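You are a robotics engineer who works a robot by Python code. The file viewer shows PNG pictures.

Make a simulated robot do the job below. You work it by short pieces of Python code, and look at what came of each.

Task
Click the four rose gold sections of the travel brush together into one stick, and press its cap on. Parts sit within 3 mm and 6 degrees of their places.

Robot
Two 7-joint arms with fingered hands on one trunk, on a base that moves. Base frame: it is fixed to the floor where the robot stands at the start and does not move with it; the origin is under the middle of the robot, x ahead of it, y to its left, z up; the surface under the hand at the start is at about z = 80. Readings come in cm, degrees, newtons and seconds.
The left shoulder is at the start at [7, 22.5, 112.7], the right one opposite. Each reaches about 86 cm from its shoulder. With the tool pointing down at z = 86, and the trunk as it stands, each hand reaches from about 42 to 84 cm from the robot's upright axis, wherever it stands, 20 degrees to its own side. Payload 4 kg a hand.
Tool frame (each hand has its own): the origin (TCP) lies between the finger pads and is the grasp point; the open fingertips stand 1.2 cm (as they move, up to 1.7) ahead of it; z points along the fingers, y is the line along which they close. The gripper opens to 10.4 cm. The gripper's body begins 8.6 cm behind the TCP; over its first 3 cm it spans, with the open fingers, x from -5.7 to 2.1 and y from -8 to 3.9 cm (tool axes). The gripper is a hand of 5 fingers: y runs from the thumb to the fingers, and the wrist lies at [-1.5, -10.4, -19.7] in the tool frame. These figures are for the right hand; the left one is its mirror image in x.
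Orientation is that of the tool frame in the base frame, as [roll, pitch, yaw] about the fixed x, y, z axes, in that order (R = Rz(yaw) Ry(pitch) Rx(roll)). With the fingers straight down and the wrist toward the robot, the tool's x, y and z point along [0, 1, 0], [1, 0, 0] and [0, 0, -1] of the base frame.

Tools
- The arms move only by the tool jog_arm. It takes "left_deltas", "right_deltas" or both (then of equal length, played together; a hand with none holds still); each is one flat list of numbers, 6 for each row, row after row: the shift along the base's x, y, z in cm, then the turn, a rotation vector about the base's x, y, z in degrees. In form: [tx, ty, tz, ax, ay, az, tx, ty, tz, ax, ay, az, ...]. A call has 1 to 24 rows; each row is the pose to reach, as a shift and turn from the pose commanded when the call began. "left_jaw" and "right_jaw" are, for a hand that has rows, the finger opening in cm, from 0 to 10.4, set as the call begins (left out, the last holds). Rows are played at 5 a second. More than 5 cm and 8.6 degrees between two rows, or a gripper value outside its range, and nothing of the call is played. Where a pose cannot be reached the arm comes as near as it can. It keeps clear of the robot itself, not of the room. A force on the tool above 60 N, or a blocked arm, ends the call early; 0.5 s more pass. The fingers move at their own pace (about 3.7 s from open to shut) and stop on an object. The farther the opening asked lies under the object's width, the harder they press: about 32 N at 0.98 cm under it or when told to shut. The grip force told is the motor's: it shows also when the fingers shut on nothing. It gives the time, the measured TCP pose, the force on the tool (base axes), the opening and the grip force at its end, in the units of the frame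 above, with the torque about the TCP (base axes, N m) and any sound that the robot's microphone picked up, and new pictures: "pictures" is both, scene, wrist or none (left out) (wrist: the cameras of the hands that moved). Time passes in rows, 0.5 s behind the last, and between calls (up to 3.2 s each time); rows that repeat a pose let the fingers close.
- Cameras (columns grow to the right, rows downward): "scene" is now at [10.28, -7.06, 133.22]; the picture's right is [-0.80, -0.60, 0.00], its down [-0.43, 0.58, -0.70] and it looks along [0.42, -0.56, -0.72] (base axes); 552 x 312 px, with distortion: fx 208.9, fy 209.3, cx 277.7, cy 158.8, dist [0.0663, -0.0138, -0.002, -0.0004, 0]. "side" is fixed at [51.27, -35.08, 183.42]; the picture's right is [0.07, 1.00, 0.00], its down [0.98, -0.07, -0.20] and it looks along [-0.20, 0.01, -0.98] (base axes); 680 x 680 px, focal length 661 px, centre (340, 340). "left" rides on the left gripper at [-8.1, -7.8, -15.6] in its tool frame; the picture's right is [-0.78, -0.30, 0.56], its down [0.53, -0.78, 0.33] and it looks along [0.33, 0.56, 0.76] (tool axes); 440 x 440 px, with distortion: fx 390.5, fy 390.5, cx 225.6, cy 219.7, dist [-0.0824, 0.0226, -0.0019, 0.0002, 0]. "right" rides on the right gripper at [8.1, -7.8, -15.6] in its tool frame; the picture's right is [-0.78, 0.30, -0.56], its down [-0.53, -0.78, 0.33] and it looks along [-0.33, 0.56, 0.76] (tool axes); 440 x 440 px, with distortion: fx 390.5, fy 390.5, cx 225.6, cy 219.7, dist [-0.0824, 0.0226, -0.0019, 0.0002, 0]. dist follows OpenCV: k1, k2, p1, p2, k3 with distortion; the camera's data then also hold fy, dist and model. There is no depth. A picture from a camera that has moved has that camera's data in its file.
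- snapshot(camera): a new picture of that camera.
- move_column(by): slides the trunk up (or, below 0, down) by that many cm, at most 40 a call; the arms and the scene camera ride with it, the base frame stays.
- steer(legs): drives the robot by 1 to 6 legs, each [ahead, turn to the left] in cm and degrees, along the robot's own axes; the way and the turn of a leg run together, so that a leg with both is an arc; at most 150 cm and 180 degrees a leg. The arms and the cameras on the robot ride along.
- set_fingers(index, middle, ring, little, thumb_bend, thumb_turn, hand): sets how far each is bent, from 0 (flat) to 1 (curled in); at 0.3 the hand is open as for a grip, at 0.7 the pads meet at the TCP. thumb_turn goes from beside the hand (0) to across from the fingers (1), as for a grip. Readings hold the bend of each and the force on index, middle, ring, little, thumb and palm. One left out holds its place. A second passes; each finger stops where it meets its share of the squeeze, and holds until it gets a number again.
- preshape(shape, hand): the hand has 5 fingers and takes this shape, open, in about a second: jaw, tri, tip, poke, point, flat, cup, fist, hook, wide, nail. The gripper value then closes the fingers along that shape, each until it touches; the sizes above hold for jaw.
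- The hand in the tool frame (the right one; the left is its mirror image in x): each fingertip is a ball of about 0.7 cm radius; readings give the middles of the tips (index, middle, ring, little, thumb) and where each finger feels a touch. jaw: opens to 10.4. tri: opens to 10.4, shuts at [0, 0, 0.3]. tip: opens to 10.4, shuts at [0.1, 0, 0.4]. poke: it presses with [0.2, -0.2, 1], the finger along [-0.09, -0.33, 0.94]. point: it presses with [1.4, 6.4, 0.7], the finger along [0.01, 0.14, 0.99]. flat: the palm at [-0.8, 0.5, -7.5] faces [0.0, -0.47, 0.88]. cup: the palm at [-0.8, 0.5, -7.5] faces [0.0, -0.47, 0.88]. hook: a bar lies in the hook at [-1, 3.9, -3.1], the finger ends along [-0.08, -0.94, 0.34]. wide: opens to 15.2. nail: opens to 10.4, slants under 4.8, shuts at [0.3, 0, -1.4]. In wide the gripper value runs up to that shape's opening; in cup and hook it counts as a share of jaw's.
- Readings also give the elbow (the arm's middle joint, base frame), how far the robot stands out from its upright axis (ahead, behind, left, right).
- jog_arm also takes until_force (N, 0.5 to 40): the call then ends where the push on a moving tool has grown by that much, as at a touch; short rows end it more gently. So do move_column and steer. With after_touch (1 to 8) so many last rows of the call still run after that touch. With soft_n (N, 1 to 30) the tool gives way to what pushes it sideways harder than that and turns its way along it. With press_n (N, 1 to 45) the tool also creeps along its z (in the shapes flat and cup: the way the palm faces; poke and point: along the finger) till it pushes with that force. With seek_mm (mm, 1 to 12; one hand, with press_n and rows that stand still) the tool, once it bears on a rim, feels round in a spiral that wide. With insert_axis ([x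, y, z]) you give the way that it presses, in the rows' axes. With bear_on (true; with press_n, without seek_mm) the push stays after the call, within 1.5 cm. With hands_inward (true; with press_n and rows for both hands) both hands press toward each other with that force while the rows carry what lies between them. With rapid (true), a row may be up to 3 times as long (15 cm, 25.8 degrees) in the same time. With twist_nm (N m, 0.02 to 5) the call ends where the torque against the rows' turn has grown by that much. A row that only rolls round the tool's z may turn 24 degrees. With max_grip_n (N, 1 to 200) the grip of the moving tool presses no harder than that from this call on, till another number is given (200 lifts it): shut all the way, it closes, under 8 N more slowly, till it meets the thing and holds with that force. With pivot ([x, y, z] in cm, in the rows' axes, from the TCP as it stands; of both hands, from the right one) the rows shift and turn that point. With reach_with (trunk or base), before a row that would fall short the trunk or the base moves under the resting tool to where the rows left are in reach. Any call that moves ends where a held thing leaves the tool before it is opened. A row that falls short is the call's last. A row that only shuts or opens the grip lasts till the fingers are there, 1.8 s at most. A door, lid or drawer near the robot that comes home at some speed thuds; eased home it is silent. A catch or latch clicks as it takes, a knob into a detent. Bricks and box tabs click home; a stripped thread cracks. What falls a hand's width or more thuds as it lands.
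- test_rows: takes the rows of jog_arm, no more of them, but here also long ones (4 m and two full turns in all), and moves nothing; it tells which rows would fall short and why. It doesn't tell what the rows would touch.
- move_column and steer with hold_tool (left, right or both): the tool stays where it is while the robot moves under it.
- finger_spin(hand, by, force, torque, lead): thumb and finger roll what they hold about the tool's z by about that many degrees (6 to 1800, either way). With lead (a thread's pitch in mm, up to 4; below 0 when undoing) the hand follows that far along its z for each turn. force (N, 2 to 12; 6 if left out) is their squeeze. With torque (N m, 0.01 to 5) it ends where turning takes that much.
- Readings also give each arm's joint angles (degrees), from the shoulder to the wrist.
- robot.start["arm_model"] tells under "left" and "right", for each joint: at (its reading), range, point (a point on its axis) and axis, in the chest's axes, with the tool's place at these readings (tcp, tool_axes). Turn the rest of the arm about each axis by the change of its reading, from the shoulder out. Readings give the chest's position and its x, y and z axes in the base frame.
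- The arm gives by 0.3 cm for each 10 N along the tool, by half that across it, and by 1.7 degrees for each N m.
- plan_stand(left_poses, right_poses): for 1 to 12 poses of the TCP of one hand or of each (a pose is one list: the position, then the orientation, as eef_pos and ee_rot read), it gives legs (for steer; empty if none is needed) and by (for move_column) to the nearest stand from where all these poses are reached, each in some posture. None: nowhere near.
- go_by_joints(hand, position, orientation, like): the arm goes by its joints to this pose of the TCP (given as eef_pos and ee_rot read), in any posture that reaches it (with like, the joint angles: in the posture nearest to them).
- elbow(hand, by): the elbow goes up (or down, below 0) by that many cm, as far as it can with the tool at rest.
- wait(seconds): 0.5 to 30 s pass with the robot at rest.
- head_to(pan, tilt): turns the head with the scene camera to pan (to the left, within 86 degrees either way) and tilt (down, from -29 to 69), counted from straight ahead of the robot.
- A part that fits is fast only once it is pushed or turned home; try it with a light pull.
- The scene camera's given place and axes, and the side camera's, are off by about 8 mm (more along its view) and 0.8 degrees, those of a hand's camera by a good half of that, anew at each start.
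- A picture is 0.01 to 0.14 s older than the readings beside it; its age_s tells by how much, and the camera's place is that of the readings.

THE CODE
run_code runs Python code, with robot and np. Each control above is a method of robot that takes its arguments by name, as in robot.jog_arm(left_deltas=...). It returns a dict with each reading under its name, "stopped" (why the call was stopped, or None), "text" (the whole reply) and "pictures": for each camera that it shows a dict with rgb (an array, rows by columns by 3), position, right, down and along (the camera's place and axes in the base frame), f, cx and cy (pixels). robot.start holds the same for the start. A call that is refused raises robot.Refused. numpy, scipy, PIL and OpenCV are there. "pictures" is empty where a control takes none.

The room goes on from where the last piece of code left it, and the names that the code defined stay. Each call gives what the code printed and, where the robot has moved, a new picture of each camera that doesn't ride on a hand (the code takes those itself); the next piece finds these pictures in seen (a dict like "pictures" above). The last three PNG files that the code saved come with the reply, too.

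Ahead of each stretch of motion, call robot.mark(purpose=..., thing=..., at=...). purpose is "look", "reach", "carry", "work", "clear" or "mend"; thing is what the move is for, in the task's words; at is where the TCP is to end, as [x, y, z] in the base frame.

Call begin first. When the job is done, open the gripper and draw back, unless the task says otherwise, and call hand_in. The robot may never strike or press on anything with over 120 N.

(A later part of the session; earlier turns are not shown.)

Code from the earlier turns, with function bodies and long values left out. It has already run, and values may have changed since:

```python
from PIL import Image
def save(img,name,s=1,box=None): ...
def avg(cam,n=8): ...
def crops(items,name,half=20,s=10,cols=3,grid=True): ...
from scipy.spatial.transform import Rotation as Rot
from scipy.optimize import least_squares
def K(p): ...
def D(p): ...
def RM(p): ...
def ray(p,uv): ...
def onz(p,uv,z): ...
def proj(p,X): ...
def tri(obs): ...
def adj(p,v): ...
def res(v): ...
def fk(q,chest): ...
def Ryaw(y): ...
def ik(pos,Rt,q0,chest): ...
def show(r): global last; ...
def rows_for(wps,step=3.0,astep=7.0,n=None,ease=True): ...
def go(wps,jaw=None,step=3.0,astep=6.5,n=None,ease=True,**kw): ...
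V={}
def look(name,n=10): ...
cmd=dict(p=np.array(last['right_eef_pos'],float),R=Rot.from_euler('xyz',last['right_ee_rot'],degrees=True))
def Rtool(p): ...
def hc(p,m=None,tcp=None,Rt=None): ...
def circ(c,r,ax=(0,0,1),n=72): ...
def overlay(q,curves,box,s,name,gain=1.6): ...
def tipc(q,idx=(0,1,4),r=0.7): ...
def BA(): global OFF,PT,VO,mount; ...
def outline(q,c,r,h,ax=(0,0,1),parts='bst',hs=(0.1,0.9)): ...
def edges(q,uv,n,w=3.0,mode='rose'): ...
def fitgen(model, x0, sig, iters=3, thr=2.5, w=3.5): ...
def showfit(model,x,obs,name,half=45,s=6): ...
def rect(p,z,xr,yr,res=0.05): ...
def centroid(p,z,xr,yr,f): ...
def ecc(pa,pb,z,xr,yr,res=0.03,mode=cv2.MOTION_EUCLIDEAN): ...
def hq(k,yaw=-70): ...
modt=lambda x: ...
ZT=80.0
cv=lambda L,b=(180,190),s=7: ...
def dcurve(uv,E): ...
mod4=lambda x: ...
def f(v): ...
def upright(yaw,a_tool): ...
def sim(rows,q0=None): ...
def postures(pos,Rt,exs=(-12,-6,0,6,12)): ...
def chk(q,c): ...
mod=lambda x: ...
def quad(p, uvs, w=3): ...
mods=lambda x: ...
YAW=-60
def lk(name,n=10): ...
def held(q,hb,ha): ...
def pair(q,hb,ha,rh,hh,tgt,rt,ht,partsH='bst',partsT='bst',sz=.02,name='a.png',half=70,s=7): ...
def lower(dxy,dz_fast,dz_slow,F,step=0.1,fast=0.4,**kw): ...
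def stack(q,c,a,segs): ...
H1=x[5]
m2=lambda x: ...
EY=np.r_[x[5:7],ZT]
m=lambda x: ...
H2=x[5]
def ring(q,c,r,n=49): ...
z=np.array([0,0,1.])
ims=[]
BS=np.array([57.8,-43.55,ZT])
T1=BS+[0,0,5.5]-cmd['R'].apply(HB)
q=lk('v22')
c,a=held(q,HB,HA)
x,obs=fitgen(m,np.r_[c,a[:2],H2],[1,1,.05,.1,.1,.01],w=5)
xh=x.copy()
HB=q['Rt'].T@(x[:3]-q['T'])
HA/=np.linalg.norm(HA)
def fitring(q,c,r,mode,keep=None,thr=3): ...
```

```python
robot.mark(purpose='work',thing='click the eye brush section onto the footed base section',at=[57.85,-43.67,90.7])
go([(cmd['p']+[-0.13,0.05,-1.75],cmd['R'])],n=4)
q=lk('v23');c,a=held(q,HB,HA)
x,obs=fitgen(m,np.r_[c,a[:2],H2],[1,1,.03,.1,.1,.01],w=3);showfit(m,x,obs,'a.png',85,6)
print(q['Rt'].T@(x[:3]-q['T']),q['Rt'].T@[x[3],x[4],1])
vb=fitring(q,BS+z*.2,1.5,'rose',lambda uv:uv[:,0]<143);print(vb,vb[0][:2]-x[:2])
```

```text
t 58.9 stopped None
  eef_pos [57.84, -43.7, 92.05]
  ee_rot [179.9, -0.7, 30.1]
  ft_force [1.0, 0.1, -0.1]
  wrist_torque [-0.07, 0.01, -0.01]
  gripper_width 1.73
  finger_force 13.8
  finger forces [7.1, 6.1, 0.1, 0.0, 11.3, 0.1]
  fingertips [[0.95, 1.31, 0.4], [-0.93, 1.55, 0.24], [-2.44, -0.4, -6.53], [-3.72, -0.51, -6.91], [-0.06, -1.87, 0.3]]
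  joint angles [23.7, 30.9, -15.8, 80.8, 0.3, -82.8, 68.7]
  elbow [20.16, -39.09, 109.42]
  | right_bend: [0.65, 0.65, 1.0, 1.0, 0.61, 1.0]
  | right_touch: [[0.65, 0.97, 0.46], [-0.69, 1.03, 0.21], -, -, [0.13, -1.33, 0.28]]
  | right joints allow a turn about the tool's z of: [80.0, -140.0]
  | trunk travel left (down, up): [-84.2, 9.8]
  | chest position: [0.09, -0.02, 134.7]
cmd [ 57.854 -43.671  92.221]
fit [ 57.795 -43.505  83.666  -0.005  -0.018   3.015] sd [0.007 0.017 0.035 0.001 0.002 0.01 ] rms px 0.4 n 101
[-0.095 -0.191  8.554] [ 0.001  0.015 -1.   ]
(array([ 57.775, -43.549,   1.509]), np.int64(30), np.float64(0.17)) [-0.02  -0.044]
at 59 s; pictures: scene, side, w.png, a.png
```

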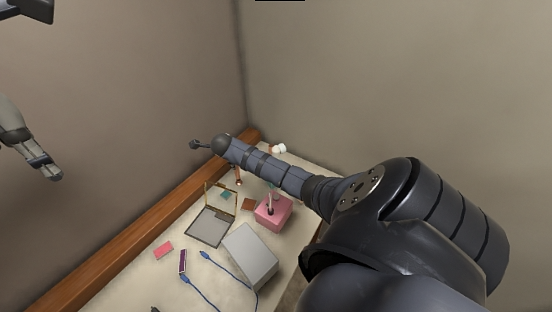

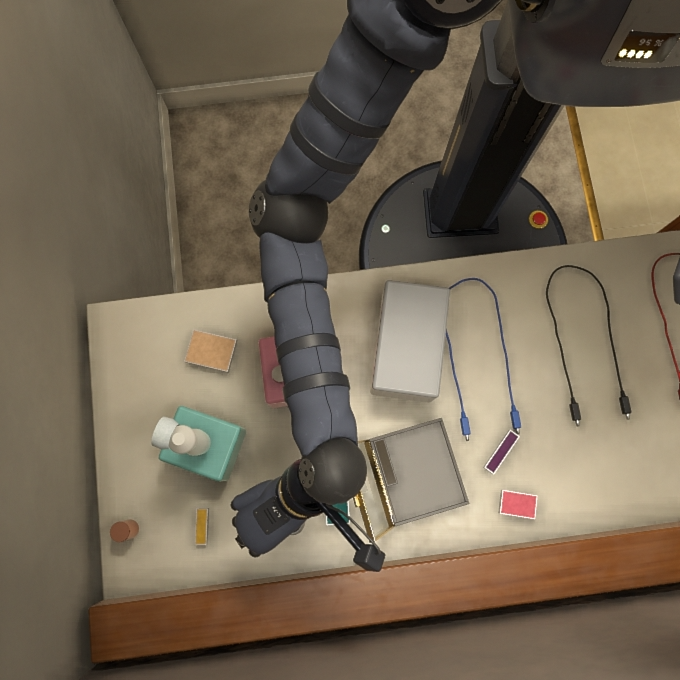

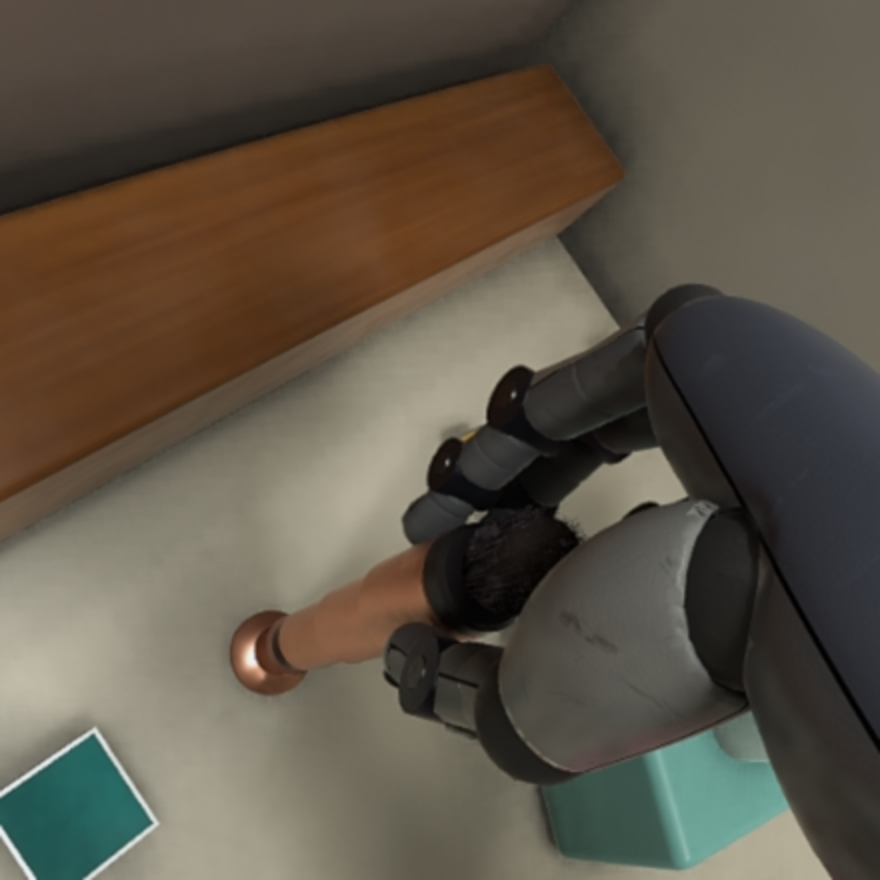

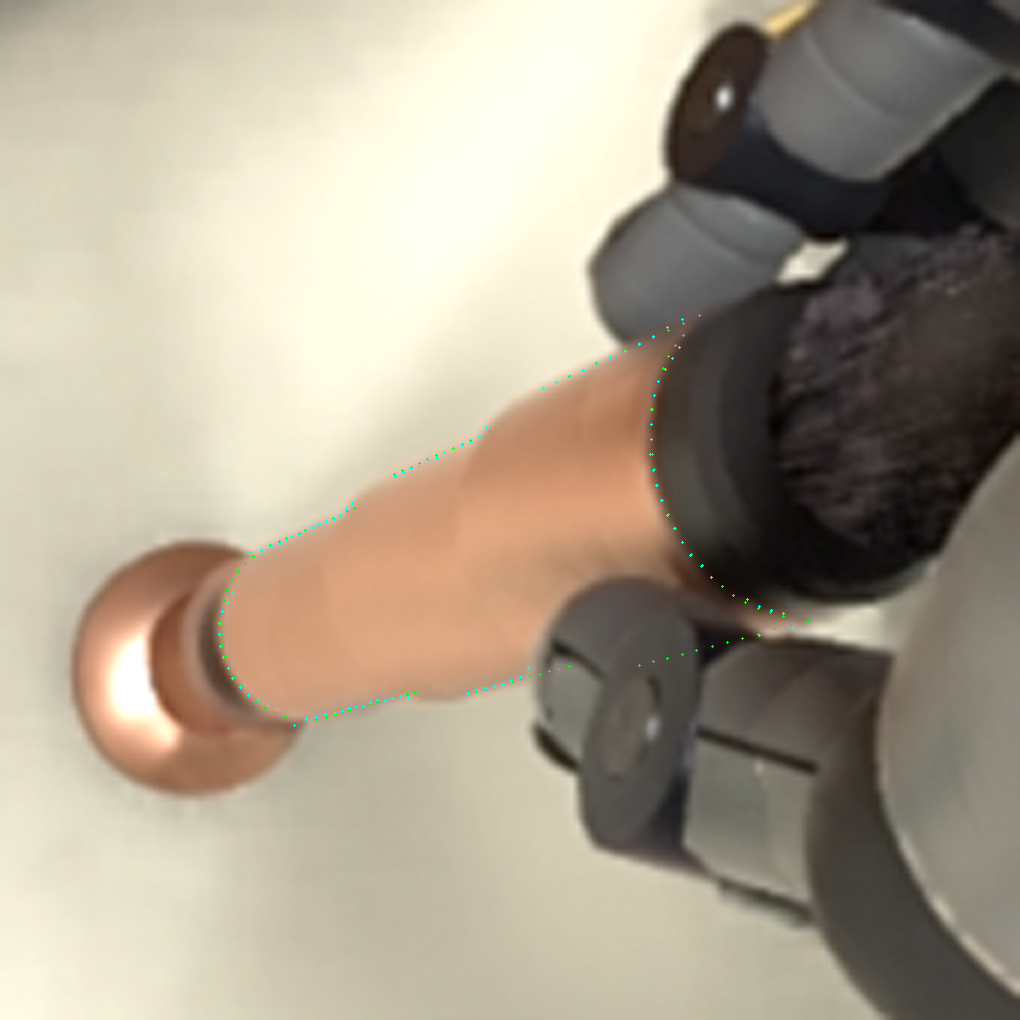

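```python
HB=q['Rt'].T@(x[:3]-q['T']);HA=q['Rt'].T@[x[3],x[4],1];HA/=np.linalg.norm(HA)
r=lower((-0.02,-0.035),0.25,1.1,3.0,step=0.125)
zb=r['right_eef_pos'][2]+0.15-HB[2];print('bottom z',zb)
if zb<82.7:
    r=lower((0,0),0,1.2,10.0,step=0.08)
q=lk('v24')
c,a=held(q,HB,HA)
overlay(q,[circ(c,.975,a),circ(c+a*(H2+H1+3.173),1.275,a),circ(np.r_[vb[0][:2],80.2],1.51)],(110,235,285,360),6,'a.png');
```

```text
t 61.6 stopped stopped in row 10 (right hand): the force on the tool changed by as much as was asked; the commanded pose now lies on the row's line, as far along as the tool got
  eef_pos [57.71, -43.78, 90.92]
  ee_rot [179.8, -0.8, 30.2]
  ft_force [0.2, 0.8, 1.9]
  wrist_torque [0.0, -0.01, 0.04]
  gripper_width 1.73
  finger_force 13.5
  finger forces [7.2, 6.1, 0.0, 0.0, 11.9, 0.0]
  fingertips [[0.95, 1.31, 0.4], [-0.99, 1.38, 0.28], [-2.44, -0.4, -6.53], [-3.72, -0.51, -6.91], [-0.06, -1.87, 0.3]]
  joint angles [23.4, 30.3, -16.0, 79.3, -0.3, -81.1, 69.1]
  elbow [20.19, -38.89, 109.28]
  | right_bend: [0.65, 0.65, 1.0, 1.0, 0.61, 1.0]
  | right_touch: [[0.62, 0.91, 0.38], [-0.71, 0.96, 0.27], -, -, [0.19, -1.35, 0.3]]
  | right joints allow a turn about the tool's z of: [80.0, -140.0]
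  | trunk travel left (down, up): [-84.2, 9.8]
  | chest position: [0.07, -0.01, 134.7]
  | stopped in row 10 (right hand): the force on the tool changed by as much as was asked; the commanded pose now lies on the row's line, as far along as the tool got
bottom z 82.51563157592902
t 64.7 stopped stopped in row 13 (right hand): the force on the tool changed by as much as was asked; the commanded pose now lies on the row's line, as far along as the tool got
  eef_pos [57.96, -43.78, 90.89]
  ee_rot [179.7, -0.9, 30.2]
  ft_force [-1.1, -0.4, 3.9]
  wrist_torque [0.01, 0.04, 0.02]
  gripper_width 1.77
  finger_force 14.0
  finger forces [7.2, 6.3, 0.0, 0.0, 12.4, 0.1]
  fingertips [[0.95, 1.31, 0.4], [-0.99, 1.38, 0.28], [-2.44, -0.4, -6.53], [-3.72, -0.51, -6.91], [-0.06, -1.87, 0.3]]
  joint angles [23.5, 30.2, -15.9, 78.9, -0.4, -80.8, 68.9]
  elbow [20.4, -38.48, 109.14]
  | right_bend: [0.65, 0.65, 1.0, 1.0, 0.61, 1.0]
  | right_touch: [[0.58, 0.91, 0.38], [-0.72, 0.95, 0.31], -, -, [0.11, -1.34, 0.23]]
  | right joints allow a turn about the tool's z of: [80.0, -130.0]
  | trunk travel left (down, up): [-84.2, 9.8]
  | chest position: [0.04, 0.01, 134.69]
  | stopped in row 13 (right hand): the force on the tool changed by as much as was asked; the commanded pose now lies on the row's line, as far along as the tool got
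at 65 s; pictures: scene, side, w.png, a.png
```

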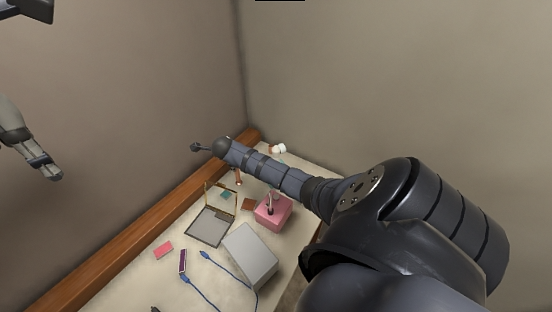

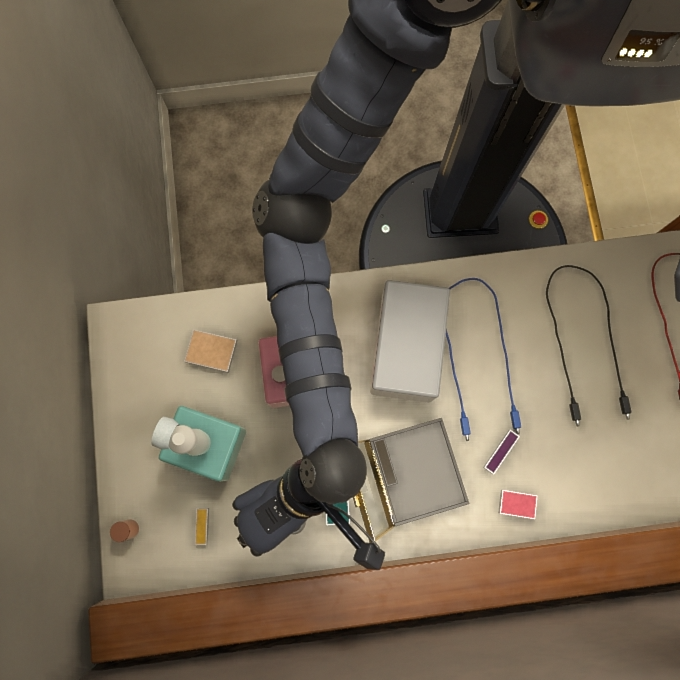

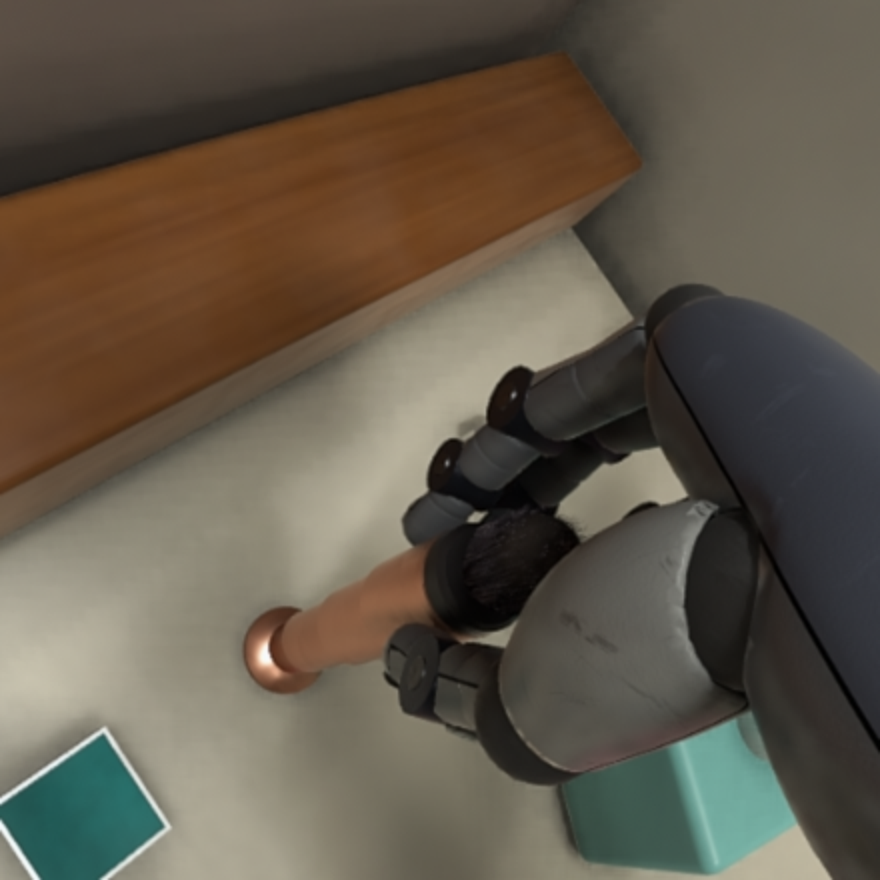

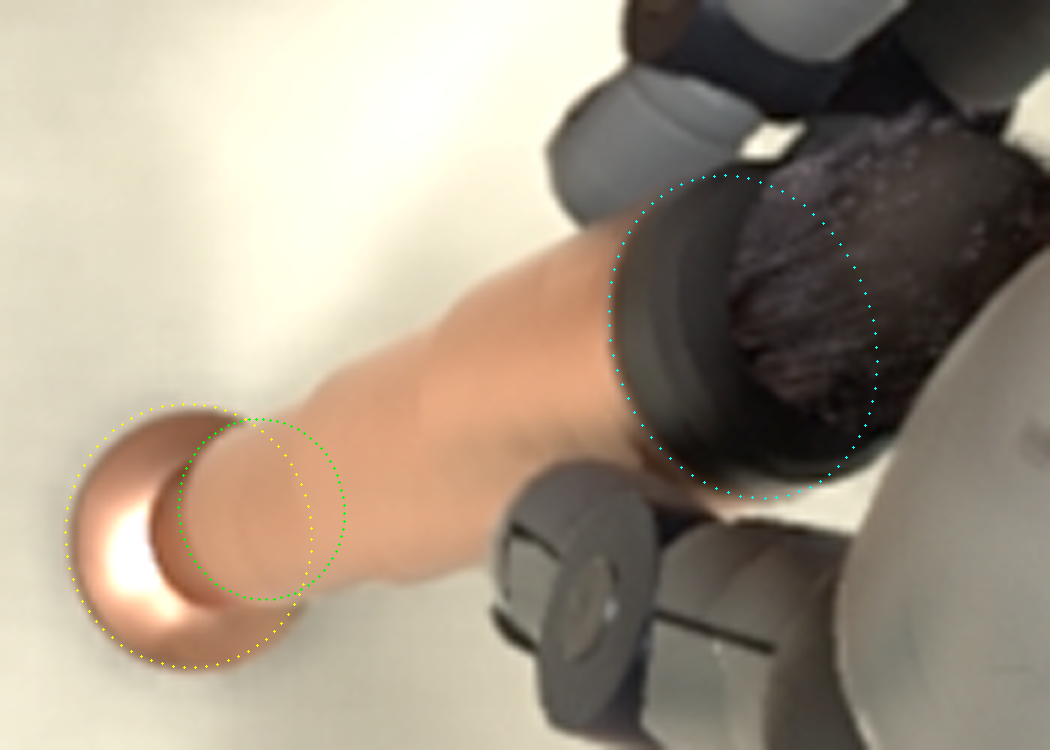

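```python
r=lower((0,0),0,1.7,13.0,step=0.1)
q=lk('v25')
c,a=held(q,HB,HA)
overlay(q,[circ(c,.975,a),circ(c+a*(H2+H1+3.173),1.275,a),circ(np.r_[vb[0][:2],80.2],1.51)],(110,235,285,360),6,'a.png');
```

```text
t 67.7 stopped stopped in row 12 (right hand): the force on the tool changed by as much as was asked; the commanded pose now lies on the row's line, as far along as the tool got
  eef_pos [58.05, -43.71, 90.84]
  ee_rot [179.3, -1.2, 30.2]
  ft_force [-0.8, 1.0, 4.1]
  wrist_torque [0.04, 0.01, 0.01]
  gripper_width 1.75
  finger_force 14.2
  finger forces [7.1, 6.3, 0.1, 0.0, 12.4, 0.1]
  fingertips [[0.95, 1.31, 0.4], [-0.99, 1.38, 0.28], [-2.44, -0.4, -6.53], [-3.72, -0.51, -6.91], [-0.06, -1.87, 0.3]]
  joint angles [23.6, 30.0, -15.7, 78.5, -0.8, -80.0, 69.0]
  elbow [20.75, -38.63, 108.94]
  | right_bend: [0.65, 0.65, 1.0, 1.0, 0.61, 1.0]
  | right_touch: [[0.61, 0.91, 0.35], [-0.71, 1.06, 0.25], -, -, [0.05, -1.35, 0.31]]
  | right joints allow a turn about the tool's z of: [80.0, -130.0]
  | trunk travel left (down, up): [-84.2, 9.8]
  | chest position: [-0.11, 0.1, 134.75]
  | stopped in row 12 (right hand): the force on the tool changed by as much as was asked; the commanded pose now lies on the row's line, as far along as the tool got
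at 68 s; pictures: scene, side, w.png, a.png
```

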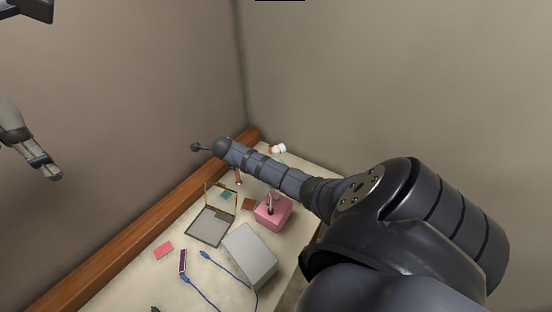

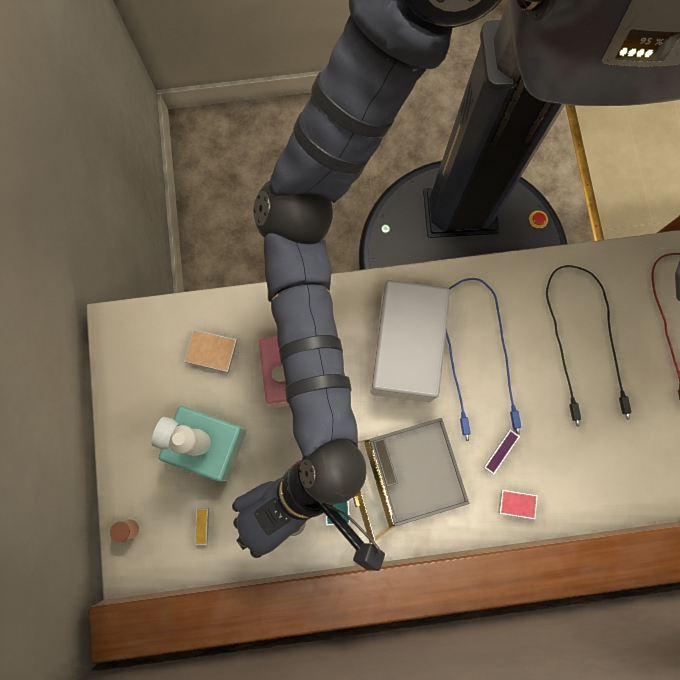

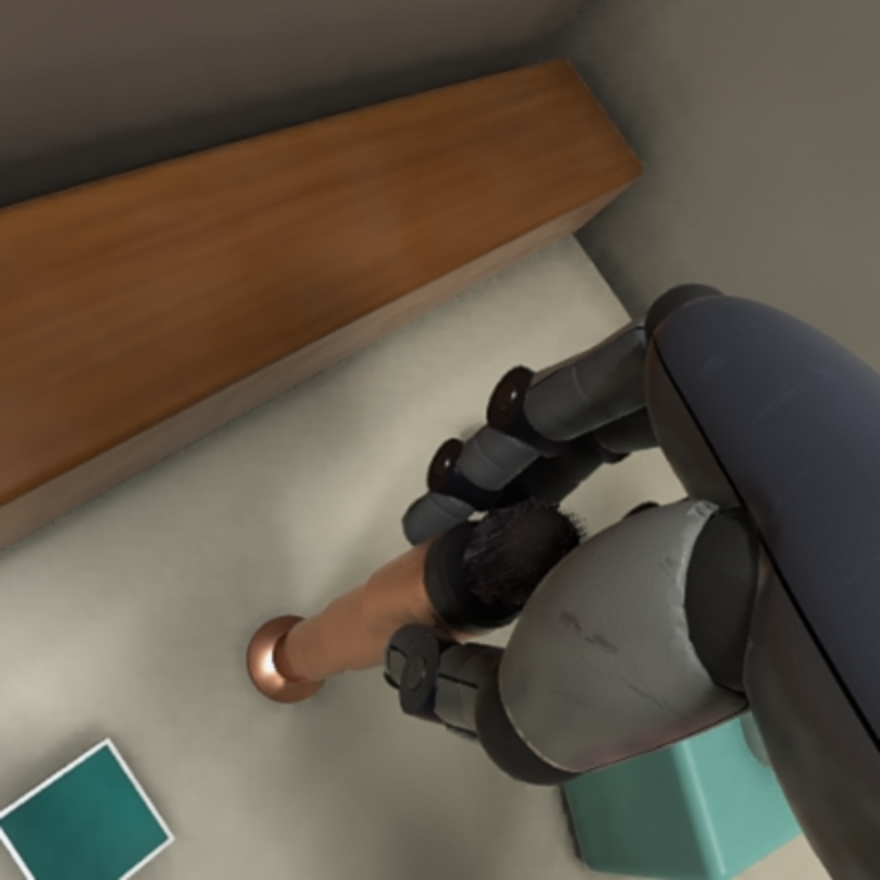

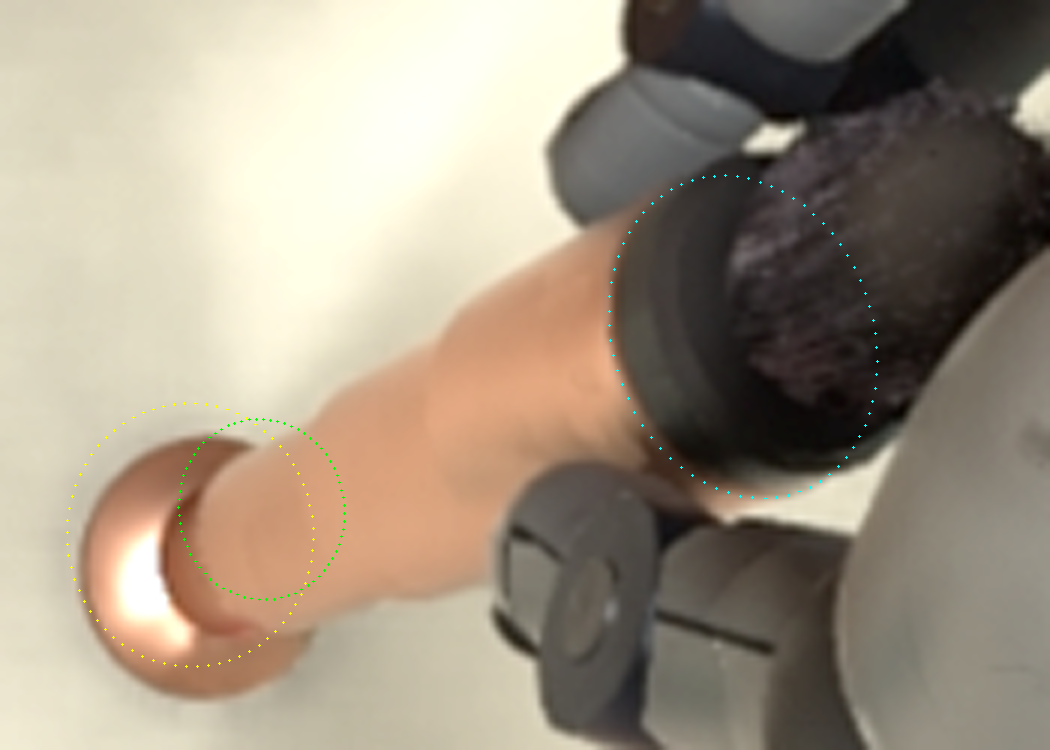

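```python
Rgood=cmd['R'];Pgood=cmd['p'].copy()
cmd['R']=Rot.from_matrix(hc(V['v25'])['Rt']);cmd['p']=np.array([58.03,-43.68,90.85])
robot.mark(purpose='work',thing='light pull on the base joint',at=[57.85,-43.7,91.8])
go([((57.85,-43.70,91.8),Rgood)],n=4)
p=look('v26');p['cmd']=cmd['p'].copy();q=hc(p,tcp=p['cmd']);c,a=held(q,HB,HA)
x,obs=fitgen(m,np.r_[c,a[:2],H2],[1,1,.03,.1,.1,.01],w=6);showfit(m,x,obs,'a.png',85,6)
print(q['Rt'].T@(x[:3]-q['T']),q['Rt'].T@[x[3],x[4],1])
vb=fitring(q,BS+z*.2,1.5,'rose',lambda uv:uv[:,0]<143);print(vb,vb[0][:2]-x[:2])
```

```text
t 68.8 stopped None
  eef_pos [58.0, -43.82, 91.35]
  ee_rot [179.9, -0.8, 29.9]
  ft_force [0.3, -0.5, -0.8]
  wrist_torque [0.01, -0.01, 0.02]
  gripper_width 1.76
  finger_force 13.9
  finger forces [7.2, 5.8, 0.0, 0.0, 11.2, 0.1]
  fingertips [[0.95, 1.31, 0.4], [-0.82, 1.46, 0.34], [-2.44, -0.4, -6.53], [-3.72, -0.51, -6.91], [-0.06, -1.87, 0.3]]
  joint angles [23.8, 30.2, -15.4, 79.6, -0.4, -82.0, 68.5]
  elbow [20.23, -38.76, 109.15]
  | right_bend: [0.65, 0.65, 1.0, 1.0, 0.61, 1.0]
  | right_touch: [[0.67, 0.9, 0.39], [-0.71, 0.98, 0.3], -, -, [0.02, -1.44, 0.28]]
  | right joints allow a turn about the tool's z of: [80.0, -140.0]
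  | trunk travel left (down, up): [-84.2, 9.8]
  | chest position: [-0.11, -0.05, 134.64]
cmd [ 57.85 -43.7   91.8 ]
fit [ 57.593 -43.466  83.263   0.017  -0.03    3.016] sd [0.007 0.016 0.033 0.001 0.002 0.01 ] rms px 0.44 n 97
[-0.21  -0.346  8.535] [ 0.012  0.036 -1.   ]
(array([ 57.643, -43.601,   1.513]), np.int64(28), np.float64(0.16)) [ 0.05  -0.135]
at 69 s; pictures: scene, side, w.png, a.png
```

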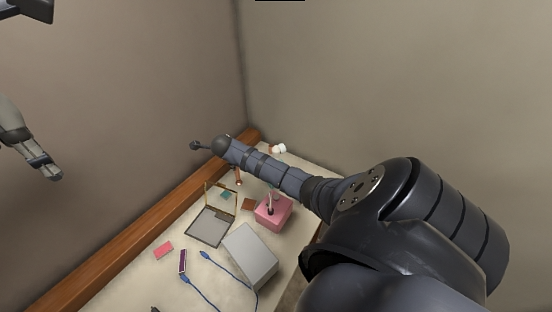

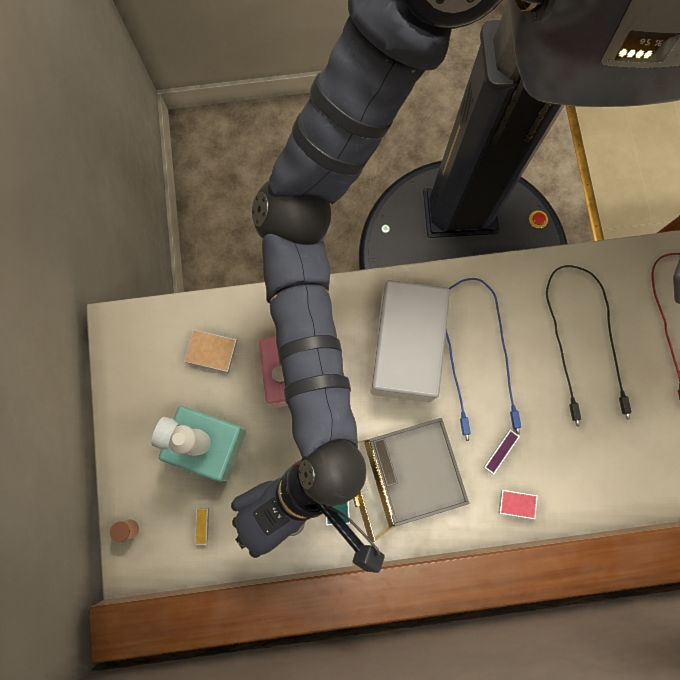

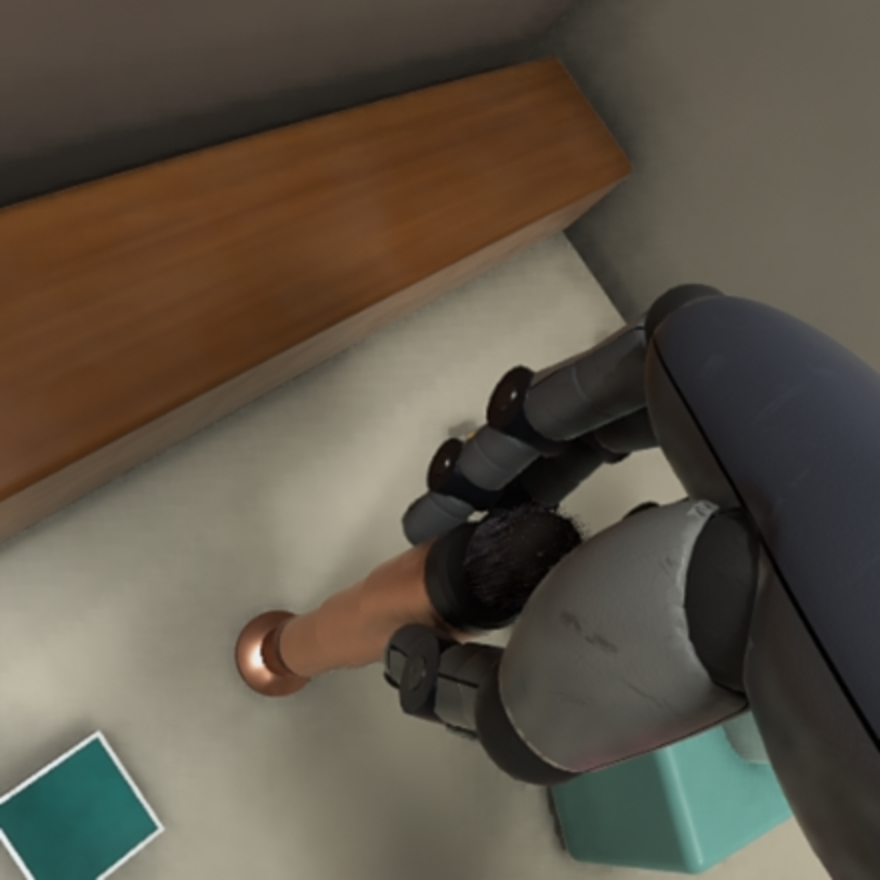

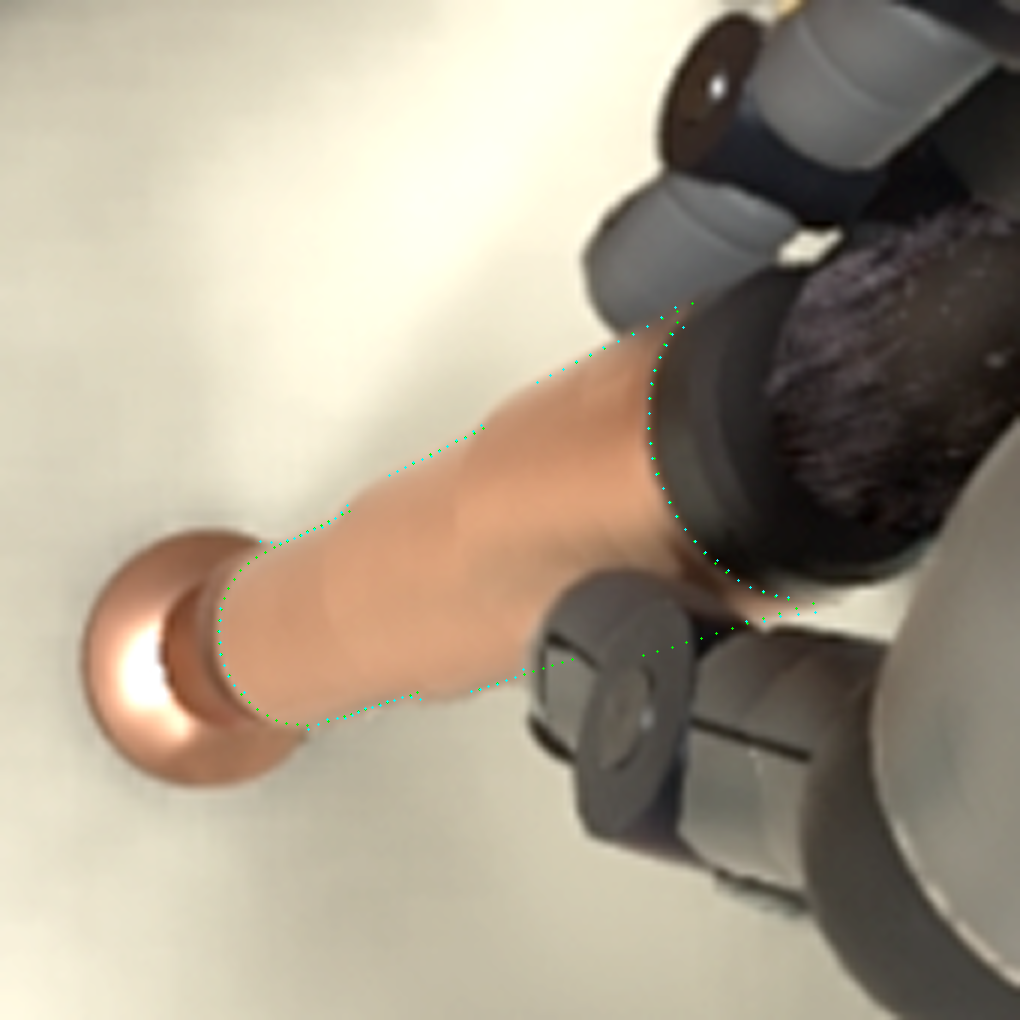

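```python
cmd['p']=np.array([57.97,-43.78,91.42]);cmd['R']=Rot.from_matrix(q['Rt'])
HB=q['Rt'].T@(x[:3]-q['T']);HA=q['Rt'].T@[x[3],x[4],1];HA/=np.linalg.norm(HA)
robot.mark(purpose='mend',thing='base joint that did not catch: lift clear',at=[57.9,-43.7,93.9])
go([(cmd['p']+[0,0,2.5],cmd['R'])],n=4)
q=lk('v27');c,a=held(q,HB,HA)
x,obs=fitgen(m,np.r_[c,a[:2],H2],[1,1,.03,.1,.1,.01],w=6);showfit(m,x,obs,'a.png',85,6)
print(q['Rt'].T@(x[:3]-q['T']),q['Rt'].T@[x[3],x[4],1])
vb=fitring(q,BS+z*.2,1.5,'rose',lambda uv:uv[:,0]<139);print(vb,vb[0][:2]-x[:2])
print('collar',fitring(q,BS+z*2.38,.8,'dark',lambda uv:uv[:,0]<138))
```

```text
t 69.9 stopped None
  eef_pos [58.03, -43.77, 93.96]
  ee_rot [179.9, -0.6, 29.9]
  ft_force [-0.2, -0.3, -0.9]
  wrist_torque [0.0, -0.04, 0.0]
  gripper_width 1.76
  finger_force 13.9
  finger forces [7.2, 5.9, 0.0, 0.0, 11.3, 0.0]
  fingertips [[0.95, 1.31, 0.4], [-0.82, 1.46, 0.34], [-2.44, -0.4, -6.53], [-3.72, -0.51, -6.91], [-0.06, -1.87, 0.3]]
  joint angles [24.6, 31.0, -14.5, 82.7, 0.5, -85.5, 67.0]
  elbow [20.59, -39.02, 109.8]
  | right_bend: [0.65, 0.65, 1.0, 1.0, 0.61, 1.0]
  | right_touch: [[0.65, 0.86, 0.45], [-0.74, 1.01, 0.32], -, -, [0.04, -1.44, 0.28]]
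  | right joints allow a turn about the tool's z of: [80.0, -140.0]
  | trunk travel left (down, up): [-84.2, 9.8]
  | chest position: [-0.1, -0.06, 134.64]
cmd [ 57.97 -43.78  93.92]
fit [ 57.728 -43.486  85.368   0.015  -0.036   3.015] sd [0.007 0.014 0.032 0.001 0.002 0.01 ] rms px 0.35 n 107
[-0.167 -0.39   8.55 ] [ 0.007  0.041 -1.   ]
(array([ 57.77 , -43.502,   1.505]), np.int64(35), np.float64(0.29)) [ 0.042 -0.016]
collar (array([ 57.776, -43.503,   0.793]), np.int64(26), np.float64(0.43))
at 70 s; pictures: scene, side, w.png, a.png
```

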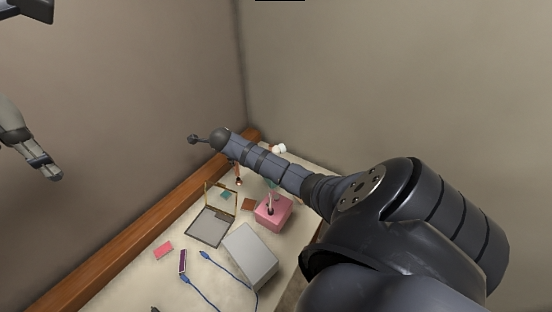

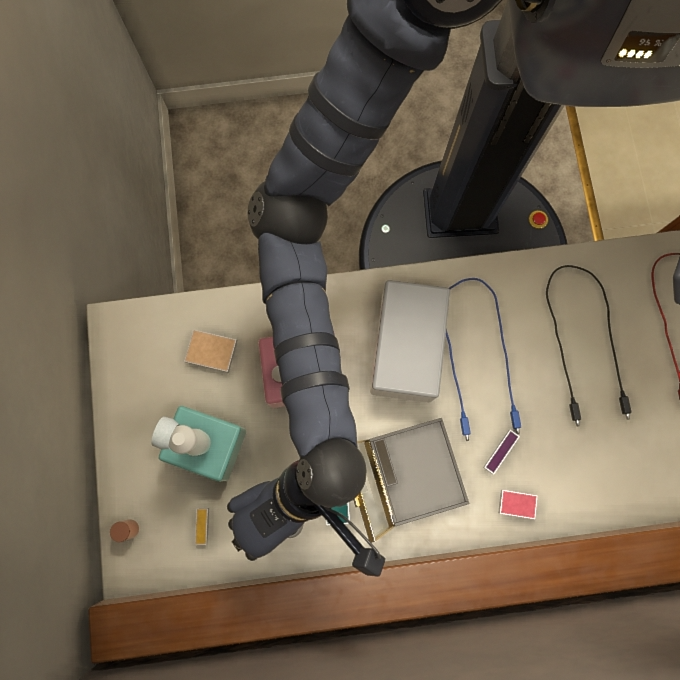

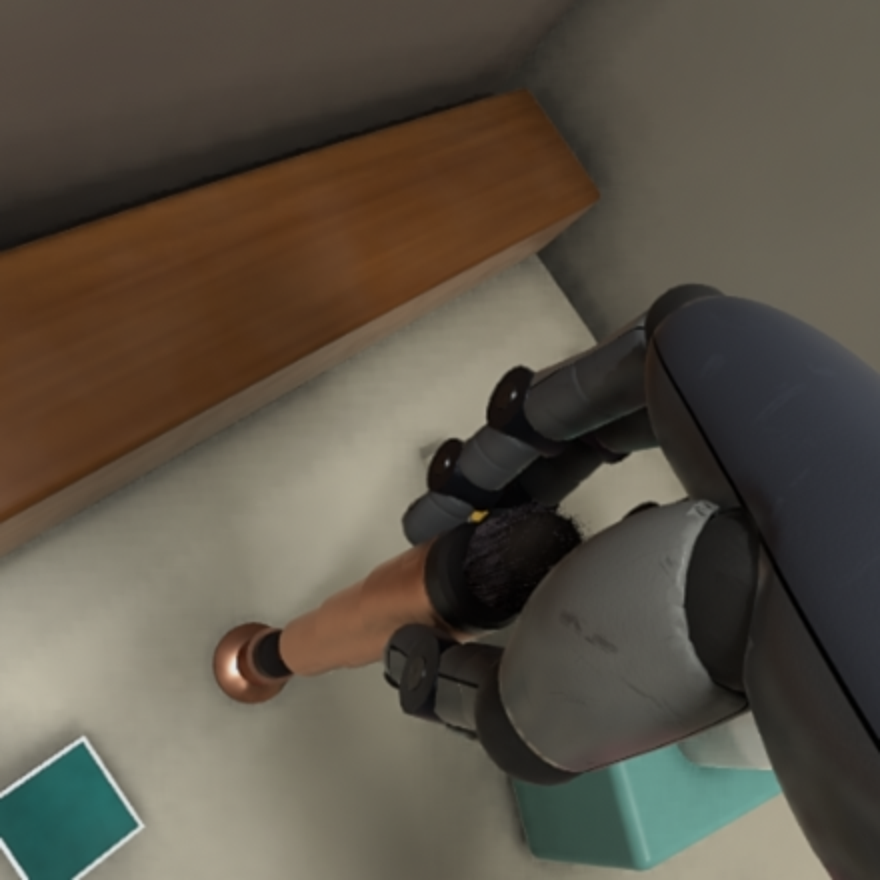

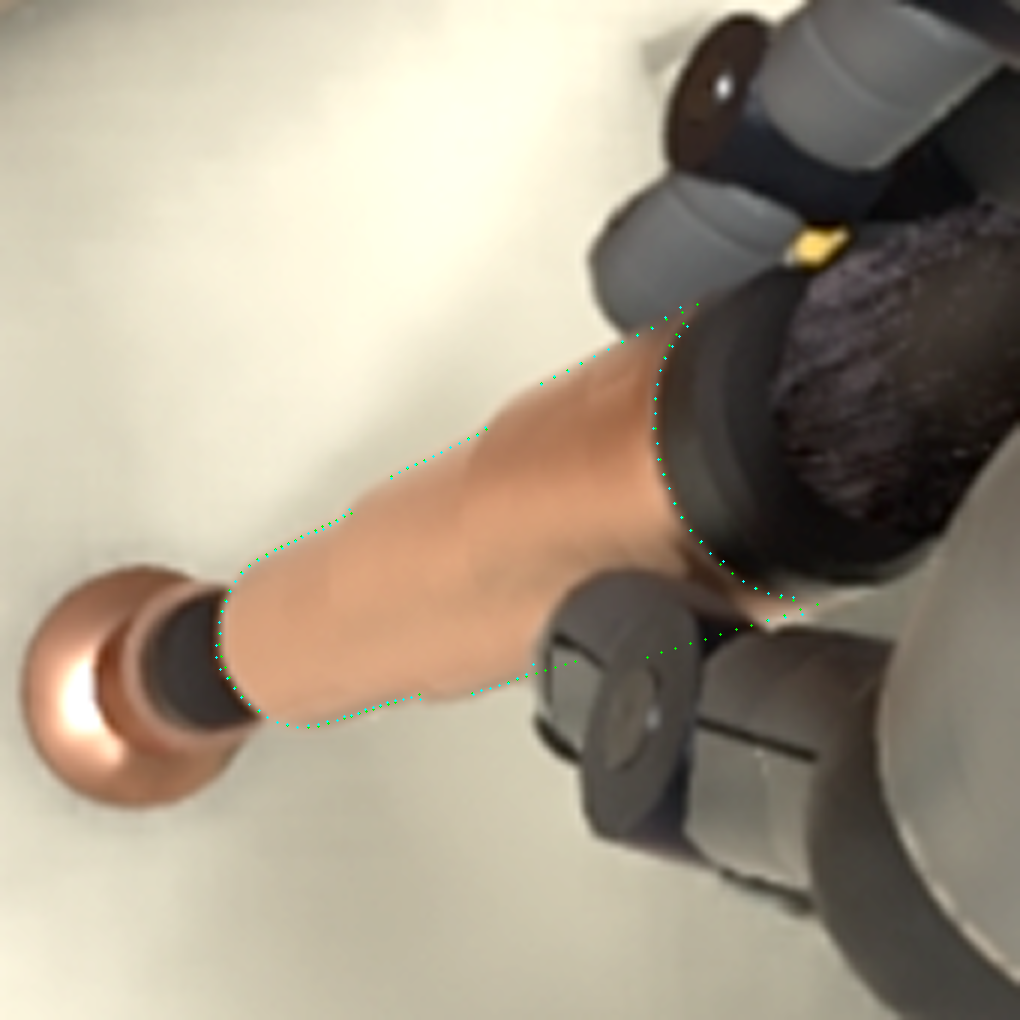

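```python
HB=q['Rt'].T@(x[:3]-q['T']);HA=q['Rt'].T@[x[3],x[4],1];HA/=np.linalg.norm(HA)
BS=np.r_[vb[0][:2],ZT];Ru=upright(YAW,HA);T1=BS+[0,0,3.6]-Ru.apply(HB)
robot.mark(purpose='work',thing='click the eye brush section onto the footed base section',at=[57.8,-43.55,90.8])
go([(T1,Ru)],n=5)
q=lk('v28');c,a=held(q,HB,HA)
x,obs=fitgen(m,np.r_[c,a[:2],H2],[1,1,.03,.1,.1,.01],w=3);showfit(m,x,obs,'a.png',85,6)
print(q['Rt'].T@(x[:3]-q['T']),q['Rt'].T@[x[3],x[4],1])
vb=fitring(q,BS+z*.2,1.5,'rose',lambda uv:uv[:,0]<143);d=vb[0][:2]-x[:2];print(vb,d)
if np.linalg.norm(d)<0.15:
    r=lower(d,0.25,0.95,3.0,step=0.125)
    if r['right_eef_pos'][2]<91.25:
        r=lower((0,0),0,1.5,12.0,step=0.08)
    q=lk('v29')
```

```text
t 71.2 stopped None
  eef_pos [57.85, -43.52, 92.27]
  ee_rot [178.1, -0.3, 30.0]
  ft_force [0.4, 0.2, -0.9]
  wrist_torque [0.03, -0.02, 0.01]
  gripper_width 1.76
  finger_force 14.1
  finger forces [7.2, 5.8, 0.0, 0.0, 11.4, 0.0]
  fingertips [[0.95, 1.31, 0.4], [-0.82, 1.46, 0.34], [-2.44, -0.4, -6.53], [-3.72, -0.51, -6.91], [-0.06, -1.87, 0.3]]
  joint angles [23.3, 30.1, -15.8, 81.6, -2.4, -83.2, 69.1]
  elbow [20.24, -38.38, 109.03]
  | right_bend: [0.65, 0.65, 1.0, 1.0, 0.61, 1.0]
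  | right_touch: [[0.6, 0.98, 0.34], [-0.72, 1.04, 0.3], -, -, [-0.04, -1.46, 0.28]]
  | right joints allow a turn about the tool's z of: [80.0, -140.0]
  | trunk travel left (down, up): [-84.2, 9.8]
  | chest position: [-0.1, -0.06, 134.64]
cmd [ 57.883 -43.484  92.16 ]
fit [ 57.764 -43.523  83.605   0.001   0.002   3.016] sd [0.006 0.015 0.028 0.001 0.002 0.01 ] rms px 0.42 n 106
[-0.182 -0.375  8.545] [ 0.009  0.039 -0.999]
(array([ 57.896, -43.582,   1.502]), np.int64(32), np.float64(0.24)) [ 0.131 -0.059]
t 73.3 stopped None
  eef_pos [57.93, -43.59, 91.03]
  ee_rot [178.1, -0.3, 30.0]
  ft_force [-0.1, -0.3, 1.1]
  wrist_torque [0.04, 0.01, 0.01]
  gripper_width 1.76
  finger_force 14.0
  finger forces [7.2, 5.8, 0.1, 0.1, 11.4, 0.1]
  fingertips [[0.95, 1.31, 0.4], [-0.82, 1.46, 0.34], [-2.44, -0.4, -6.53], [-3.72, -0.51, -6.91], [-0.06, -1.87, 0.3]]
  joint angles [23.3, 29.5, -16.1, 79.4, -3.0, -81.2, 69.6]
  elbow [20.41, -38.23, 109.02]
  | right_bend: [0.65, 0.65, 1.0, 1.0, 0.61, 1.0]
  | right_touch: [[0.61, 0.91, 0.38], [-0.78, 0.97, 0.32], -, -, [0.1, -1.47, 0.28]]
  | right joints allow a turn about the tool's z of: [80.0, -140.0]
  | trunk travel left (down, up): [-84.2, 9.8]
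  | chest position: [-0.1, -0.06, 134.64]
t 76.8 stopped stopped in row 15 (right hand): the force on the tool changed by as much as was asked; the commanded pose now lies on the row's line, as far along as the tool got
  eef_pos [58.11, -43.49, 90.82]
  ee_rot [177.6, -0.6, 30.1]
  ft_force [-0.4, 0.4, 5.2]
  wrist_torque [0.0, 0.01, 0.0]
  gripper_width 1.76
  finger_force 14.2
  finger forces [7.3, 6.4, 0.0, 0.1, 12.4, 0.0]
  fingertips [[0.95, 1.31, 0.4], [-0.82, 1.46, 0.34], [-2.44, -0.4, -6.53], [-3.72, -0.51, -6.91], [-0.06, -1.87, 0.3]]
  joint angles [23.1, 29.3, -16.0, 79.1, -3.6, -80.3, 69.9]
  elbow [20.16, -38.06, 108.7]
  | right_bend: [0.65, 0.65, 1.0, 1.0, 0.61, 1.0]
  | right_touch: [[0.65, 0.94, 0.39], [-0.76, 1.07, 0.26], -, -, [0.04, -1.33, 0.31]]
  | right joints allow a turn about the tool's z of: [80.0, -140.0]
  | trunk travel left (down, up): [-84.2, 9.8]
  | chest position: [0.03, -0.03, 134.63]
  | stopped in row 15 (right hand): the force on the tool changed by as much as was asked; the commanded pose now lies on the row's line, as far along as the tool got
at 77 s; pictures: scene, side, a.png, w.png
```

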